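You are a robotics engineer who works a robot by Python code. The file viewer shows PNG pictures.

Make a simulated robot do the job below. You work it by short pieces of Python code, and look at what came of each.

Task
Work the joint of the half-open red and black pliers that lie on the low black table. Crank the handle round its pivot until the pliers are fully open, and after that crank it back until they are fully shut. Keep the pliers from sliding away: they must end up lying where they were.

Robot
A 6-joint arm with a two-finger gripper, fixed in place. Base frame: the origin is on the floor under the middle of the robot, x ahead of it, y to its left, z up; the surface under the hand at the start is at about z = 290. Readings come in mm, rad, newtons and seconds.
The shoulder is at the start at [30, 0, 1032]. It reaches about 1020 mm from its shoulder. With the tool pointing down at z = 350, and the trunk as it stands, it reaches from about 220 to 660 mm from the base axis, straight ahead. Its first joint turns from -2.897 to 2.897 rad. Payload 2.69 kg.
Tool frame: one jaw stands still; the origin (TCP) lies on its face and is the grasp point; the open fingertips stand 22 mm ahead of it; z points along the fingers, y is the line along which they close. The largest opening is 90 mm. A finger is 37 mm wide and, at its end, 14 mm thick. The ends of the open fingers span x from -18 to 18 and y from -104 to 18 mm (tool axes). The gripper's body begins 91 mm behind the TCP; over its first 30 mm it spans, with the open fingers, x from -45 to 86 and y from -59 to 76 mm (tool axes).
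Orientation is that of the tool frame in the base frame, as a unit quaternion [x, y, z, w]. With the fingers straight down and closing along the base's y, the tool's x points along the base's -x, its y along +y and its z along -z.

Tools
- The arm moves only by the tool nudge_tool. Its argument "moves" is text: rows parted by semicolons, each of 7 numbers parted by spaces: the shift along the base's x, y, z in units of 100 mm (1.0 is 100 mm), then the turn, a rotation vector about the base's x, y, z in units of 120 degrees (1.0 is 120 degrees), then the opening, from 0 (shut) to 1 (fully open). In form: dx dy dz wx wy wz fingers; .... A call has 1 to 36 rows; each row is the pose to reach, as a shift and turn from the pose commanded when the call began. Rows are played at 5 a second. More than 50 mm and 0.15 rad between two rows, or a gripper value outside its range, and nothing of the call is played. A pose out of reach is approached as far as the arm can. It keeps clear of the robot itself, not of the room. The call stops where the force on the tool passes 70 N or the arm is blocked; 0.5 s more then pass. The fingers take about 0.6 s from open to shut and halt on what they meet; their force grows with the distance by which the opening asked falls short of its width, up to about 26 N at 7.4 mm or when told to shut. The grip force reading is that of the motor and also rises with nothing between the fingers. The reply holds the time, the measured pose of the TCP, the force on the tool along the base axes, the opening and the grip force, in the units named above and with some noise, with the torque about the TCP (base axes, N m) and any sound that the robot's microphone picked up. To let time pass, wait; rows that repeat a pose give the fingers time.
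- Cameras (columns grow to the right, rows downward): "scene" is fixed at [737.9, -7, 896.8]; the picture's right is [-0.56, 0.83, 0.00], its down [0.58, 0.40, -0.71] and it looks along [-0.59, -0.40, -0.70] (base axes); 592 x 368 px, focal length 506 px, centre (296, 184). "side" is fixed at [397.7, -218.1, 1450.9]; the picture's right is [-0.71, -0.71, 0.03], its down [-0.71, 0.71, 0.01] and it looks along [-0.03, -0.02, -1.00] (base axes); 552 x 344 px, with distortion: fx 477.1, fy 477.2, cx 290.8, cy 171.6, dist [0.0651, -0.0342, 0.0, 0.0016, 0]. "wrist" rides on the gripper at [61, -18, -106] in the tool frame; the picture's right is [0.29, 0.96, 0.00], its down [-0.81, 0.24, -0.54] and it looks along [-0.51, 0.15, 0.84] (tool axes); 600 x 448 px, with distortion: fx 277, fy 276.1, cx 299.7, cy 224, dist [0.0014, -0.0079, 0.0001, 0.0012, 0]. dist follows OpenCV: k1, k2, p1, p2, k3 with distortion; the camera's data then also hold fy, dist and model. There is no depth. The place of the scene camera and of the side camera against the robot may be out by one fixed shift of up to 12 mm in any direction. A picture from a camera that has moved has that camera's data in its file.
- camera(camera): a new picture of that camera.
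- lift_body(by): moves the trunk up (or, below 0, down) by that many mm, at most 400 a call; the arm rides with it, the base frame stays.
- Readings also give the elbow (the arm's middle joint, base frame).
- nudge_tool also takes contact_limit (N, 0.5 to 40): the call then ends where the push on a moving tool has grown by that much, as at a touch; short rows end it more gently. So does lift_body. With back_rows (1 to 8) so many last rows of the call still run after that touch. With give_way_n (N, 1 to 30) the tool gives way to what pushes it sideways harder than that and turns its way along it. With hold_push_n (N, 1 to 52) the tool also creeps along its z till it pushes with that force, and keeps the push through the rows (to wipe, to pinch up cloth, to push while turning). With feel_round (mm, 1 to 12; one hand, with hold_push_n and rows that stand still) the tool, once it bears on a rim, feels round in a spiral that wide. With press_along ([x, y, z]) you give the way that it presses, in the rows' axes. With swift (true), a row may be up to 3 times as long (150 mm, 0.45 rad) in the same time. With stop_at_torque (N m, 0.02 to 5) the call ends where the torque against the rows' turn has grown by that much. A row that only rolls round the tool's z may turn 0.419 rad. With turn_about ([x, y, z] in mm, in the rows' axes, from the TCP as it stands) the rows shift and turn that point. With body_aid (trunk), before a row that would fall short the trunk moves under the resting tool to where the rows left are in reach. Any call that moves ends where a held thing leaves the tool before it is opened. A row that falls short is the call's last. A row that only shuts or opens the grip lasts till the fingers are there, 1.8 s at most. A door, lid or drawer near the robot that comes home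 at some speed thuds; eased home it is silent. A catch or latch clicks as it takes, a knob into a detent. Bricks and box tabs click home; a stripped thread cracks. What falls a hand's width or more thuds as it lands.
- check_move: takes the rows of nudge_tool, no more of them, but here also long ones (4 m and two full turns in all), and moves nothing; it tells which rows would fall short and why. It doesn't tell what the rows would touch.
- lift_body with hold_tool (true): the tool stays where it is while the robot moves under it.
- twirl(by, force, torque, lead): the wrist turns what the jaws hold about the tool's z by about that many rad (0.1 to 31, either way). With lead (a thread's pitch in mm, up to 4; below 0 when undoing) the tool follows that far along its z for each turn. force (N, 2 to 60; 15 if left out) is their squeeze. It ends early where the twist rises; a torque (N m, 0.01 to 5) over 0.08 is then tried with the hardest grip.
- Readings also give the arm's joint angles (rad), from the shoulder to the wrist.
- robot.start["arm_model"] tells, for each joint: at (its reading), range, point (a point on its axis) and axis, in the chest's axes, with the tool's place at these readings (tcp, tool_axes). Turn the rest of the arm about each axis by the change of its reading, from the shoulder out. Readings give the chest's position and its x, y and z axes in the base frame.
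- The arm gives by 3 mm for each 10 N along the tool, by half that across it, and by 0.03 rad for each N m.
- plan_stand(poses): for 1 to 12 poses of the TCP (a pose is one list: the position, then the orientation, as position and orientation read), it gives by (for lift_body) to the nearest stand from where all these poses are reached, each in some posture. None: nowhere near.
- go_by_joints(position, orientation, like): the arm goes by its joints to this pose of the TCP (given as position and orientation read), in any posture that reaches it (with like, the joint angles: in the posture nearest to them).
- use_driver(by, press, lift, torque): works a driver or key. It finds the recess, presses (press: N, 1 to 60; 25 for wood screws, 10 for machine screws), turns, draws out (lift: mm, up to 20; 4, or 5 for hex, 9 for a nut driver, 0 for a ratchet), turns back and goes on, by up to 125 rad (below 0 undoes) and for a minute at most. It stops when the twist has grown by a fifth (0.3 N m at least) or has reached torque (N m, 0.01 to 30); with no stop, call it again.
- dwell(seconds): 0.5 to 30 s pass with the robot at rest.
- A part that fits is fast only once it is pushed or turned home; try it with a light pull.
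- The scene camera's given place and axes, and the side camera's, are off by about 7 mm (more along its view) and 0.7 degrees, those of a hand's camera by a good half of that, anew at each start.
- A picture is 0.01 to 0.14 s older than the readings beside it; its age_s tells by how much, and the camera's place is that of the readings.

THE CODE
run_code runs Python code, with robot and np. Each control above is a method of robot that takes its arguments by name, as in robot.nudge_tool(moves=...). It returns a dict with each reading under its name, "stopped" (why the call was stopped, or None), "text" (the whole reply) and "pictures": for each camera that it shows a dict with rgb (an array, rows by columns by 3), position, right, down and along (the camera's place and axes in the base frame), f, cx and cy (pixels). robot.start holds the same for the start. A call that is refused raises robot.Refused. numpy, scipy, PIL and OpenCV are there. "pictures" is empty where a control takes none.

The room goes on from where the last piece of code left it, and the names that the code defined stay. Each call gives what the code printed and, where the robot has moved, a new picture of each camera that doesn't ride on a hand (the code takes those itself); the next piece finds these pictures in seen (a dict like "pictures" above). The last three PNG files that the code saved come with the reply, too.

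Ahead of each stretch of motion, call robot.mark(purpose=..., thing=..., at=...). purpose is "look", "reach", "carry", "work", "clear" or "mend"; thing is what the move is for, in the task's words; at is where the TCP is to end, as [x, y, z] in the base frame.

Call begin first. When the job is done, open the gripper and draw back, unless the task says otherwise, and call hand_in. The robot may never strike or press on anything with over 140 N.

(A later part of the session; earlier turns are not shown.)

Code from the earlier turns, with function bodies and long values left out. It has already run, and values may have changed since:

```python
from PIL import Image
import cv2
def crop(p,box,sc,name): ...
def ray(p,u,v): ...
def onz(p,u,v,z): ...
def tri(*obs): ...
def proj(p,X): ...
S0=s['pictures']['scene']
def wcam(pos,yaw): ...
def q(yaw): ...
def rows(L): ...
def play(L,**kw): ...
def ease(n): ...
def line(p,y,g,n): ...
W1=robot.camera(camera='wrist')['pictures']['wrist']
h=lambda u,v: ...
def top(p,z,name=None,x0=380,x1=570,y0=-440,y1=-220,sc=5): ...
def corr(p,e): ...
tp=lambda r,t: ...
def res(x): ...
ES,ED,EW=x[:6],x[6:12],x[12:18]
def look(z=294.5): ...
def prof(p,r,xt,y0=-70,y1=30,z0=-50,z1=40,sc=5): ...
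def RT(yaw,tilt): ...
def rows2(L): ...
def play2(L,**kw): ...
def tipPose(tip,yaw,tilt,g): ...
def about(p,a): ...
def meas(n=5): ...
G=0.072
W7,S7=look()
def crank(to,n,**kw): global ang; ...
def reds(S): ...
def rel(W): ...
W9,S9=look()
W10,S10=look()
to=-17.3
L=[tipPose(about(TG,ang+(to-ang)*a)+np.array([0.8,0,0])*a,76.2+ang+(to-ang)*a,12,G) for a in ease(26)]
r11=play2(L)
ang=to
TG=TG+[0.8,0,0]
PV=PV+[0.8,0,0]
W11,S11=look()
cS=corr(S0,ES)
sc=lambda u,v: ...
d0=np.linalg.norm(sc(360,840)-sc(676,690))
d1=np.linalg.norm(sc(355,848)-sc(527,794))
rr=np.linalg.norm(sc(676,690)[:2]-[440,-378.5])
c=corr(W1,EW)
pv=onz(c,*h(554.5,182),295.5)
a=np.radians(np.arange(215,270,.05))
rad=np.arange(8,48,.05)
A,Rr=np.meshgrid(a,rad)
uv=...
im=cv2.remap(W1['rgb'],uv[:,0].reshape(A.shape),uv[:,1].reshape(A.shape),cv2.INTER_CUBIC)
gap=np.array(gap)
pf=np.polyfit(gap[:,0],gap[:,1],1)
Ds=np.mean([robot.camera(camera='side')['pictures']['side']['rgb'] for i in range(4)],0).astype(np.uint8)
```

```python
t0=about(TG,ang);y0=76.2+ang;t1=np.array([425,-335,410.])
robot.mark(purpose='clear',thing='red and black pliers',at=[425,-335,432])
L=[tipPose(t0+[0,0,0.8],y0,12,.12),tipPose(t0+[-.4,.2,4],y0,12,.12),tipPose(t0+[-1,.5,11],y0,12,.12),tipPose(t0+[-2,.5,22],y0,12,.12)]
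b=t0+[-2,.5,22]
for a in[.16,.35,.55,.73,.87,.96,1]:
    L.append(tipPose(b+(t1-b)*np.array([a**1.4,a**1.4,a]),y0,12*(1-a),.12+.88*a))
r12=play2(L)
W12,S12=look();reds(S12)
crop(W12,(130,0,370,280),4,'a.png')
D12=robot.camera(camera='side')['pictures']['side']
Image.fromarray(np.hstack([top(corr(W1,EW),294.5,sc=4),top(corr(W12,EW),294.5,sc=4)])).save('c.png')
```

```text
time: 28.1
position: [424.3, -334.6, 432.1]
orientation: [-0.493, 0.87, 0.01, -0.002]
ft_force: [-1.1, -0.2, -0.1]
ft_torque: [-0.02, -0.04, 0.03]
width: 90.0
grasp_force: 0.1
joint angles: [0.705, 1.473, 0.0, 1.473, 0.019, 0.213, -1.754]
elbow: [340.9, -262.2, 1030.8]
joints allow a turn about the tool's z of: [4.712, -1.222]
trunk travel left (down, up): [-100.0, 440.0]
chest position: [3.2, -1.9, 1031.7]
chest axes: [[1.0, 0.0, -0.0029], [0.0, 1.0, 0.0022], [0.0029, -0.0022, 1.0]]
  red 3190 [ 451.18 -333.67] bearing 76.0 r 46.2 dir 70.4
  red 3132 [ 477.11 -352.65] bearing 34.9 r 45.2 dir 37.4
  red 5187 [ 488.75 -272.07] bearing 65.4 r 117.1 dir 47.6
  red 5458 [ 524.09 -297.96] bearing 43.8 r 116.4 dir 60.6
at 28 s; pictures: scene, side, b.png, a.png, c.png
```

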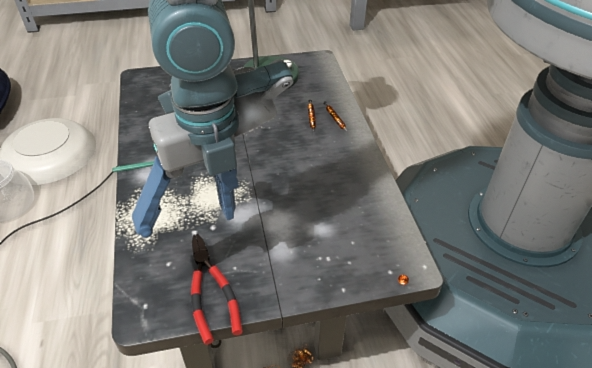

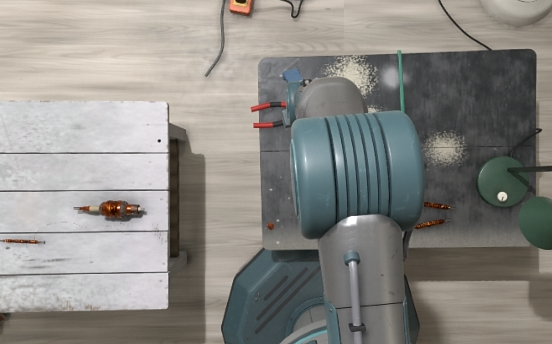

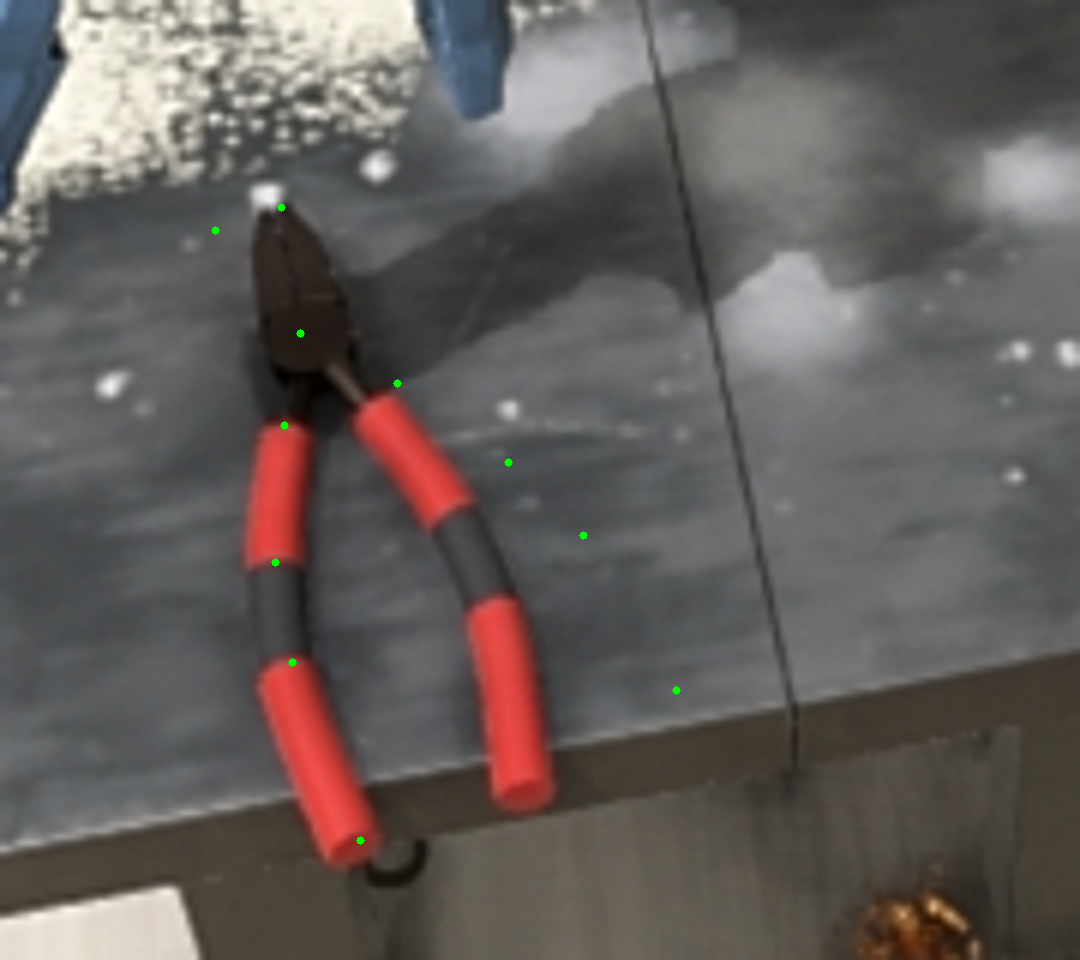

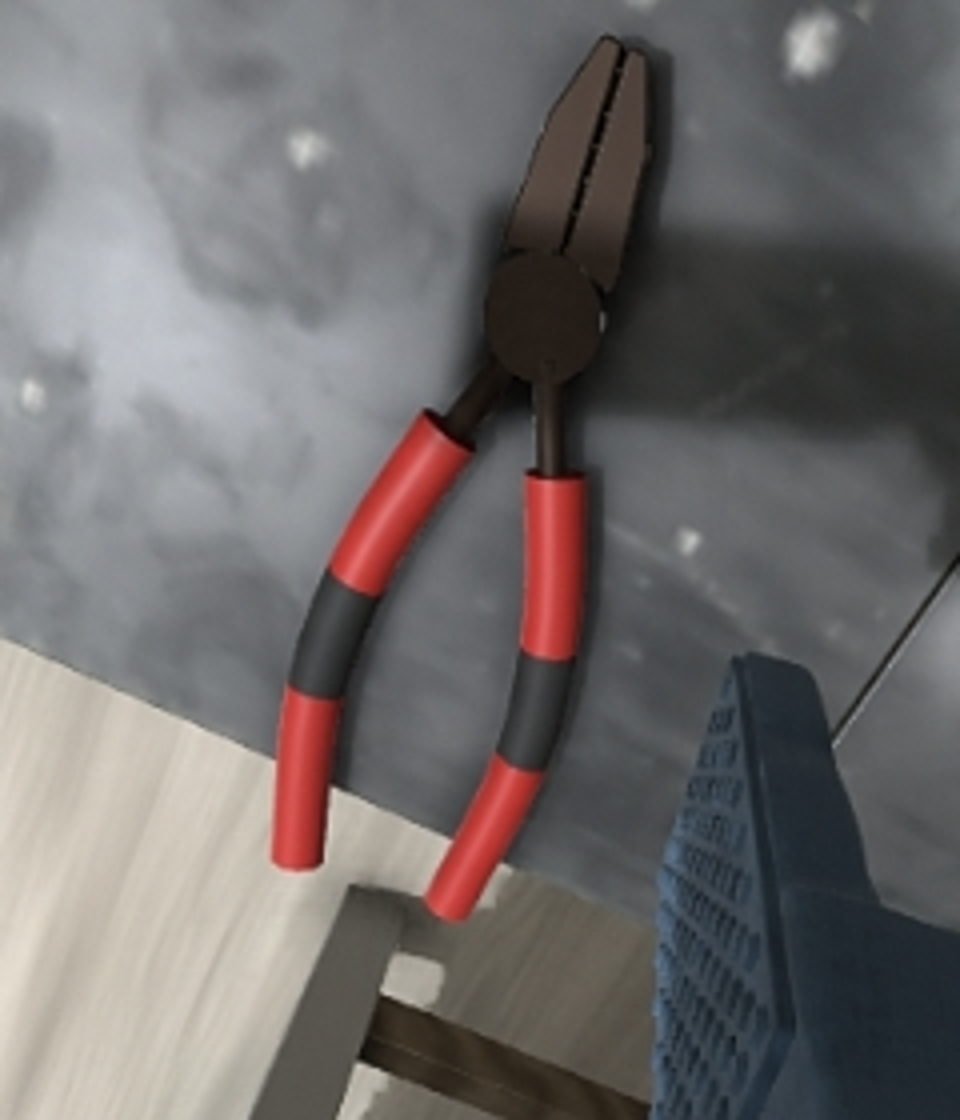

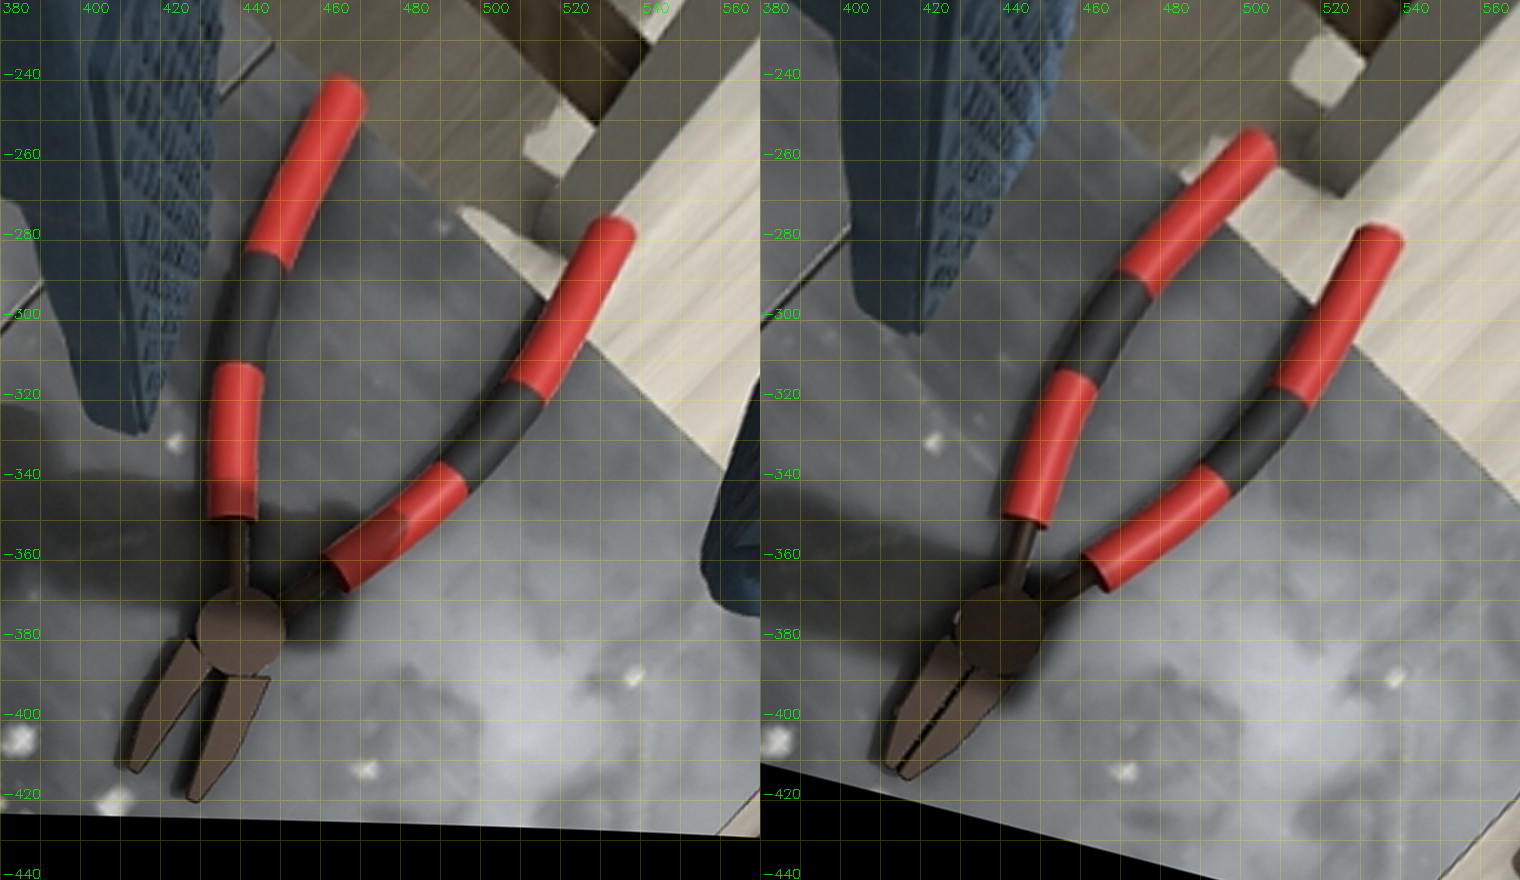

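Request:
hand_in()

```text
Handed in.
```

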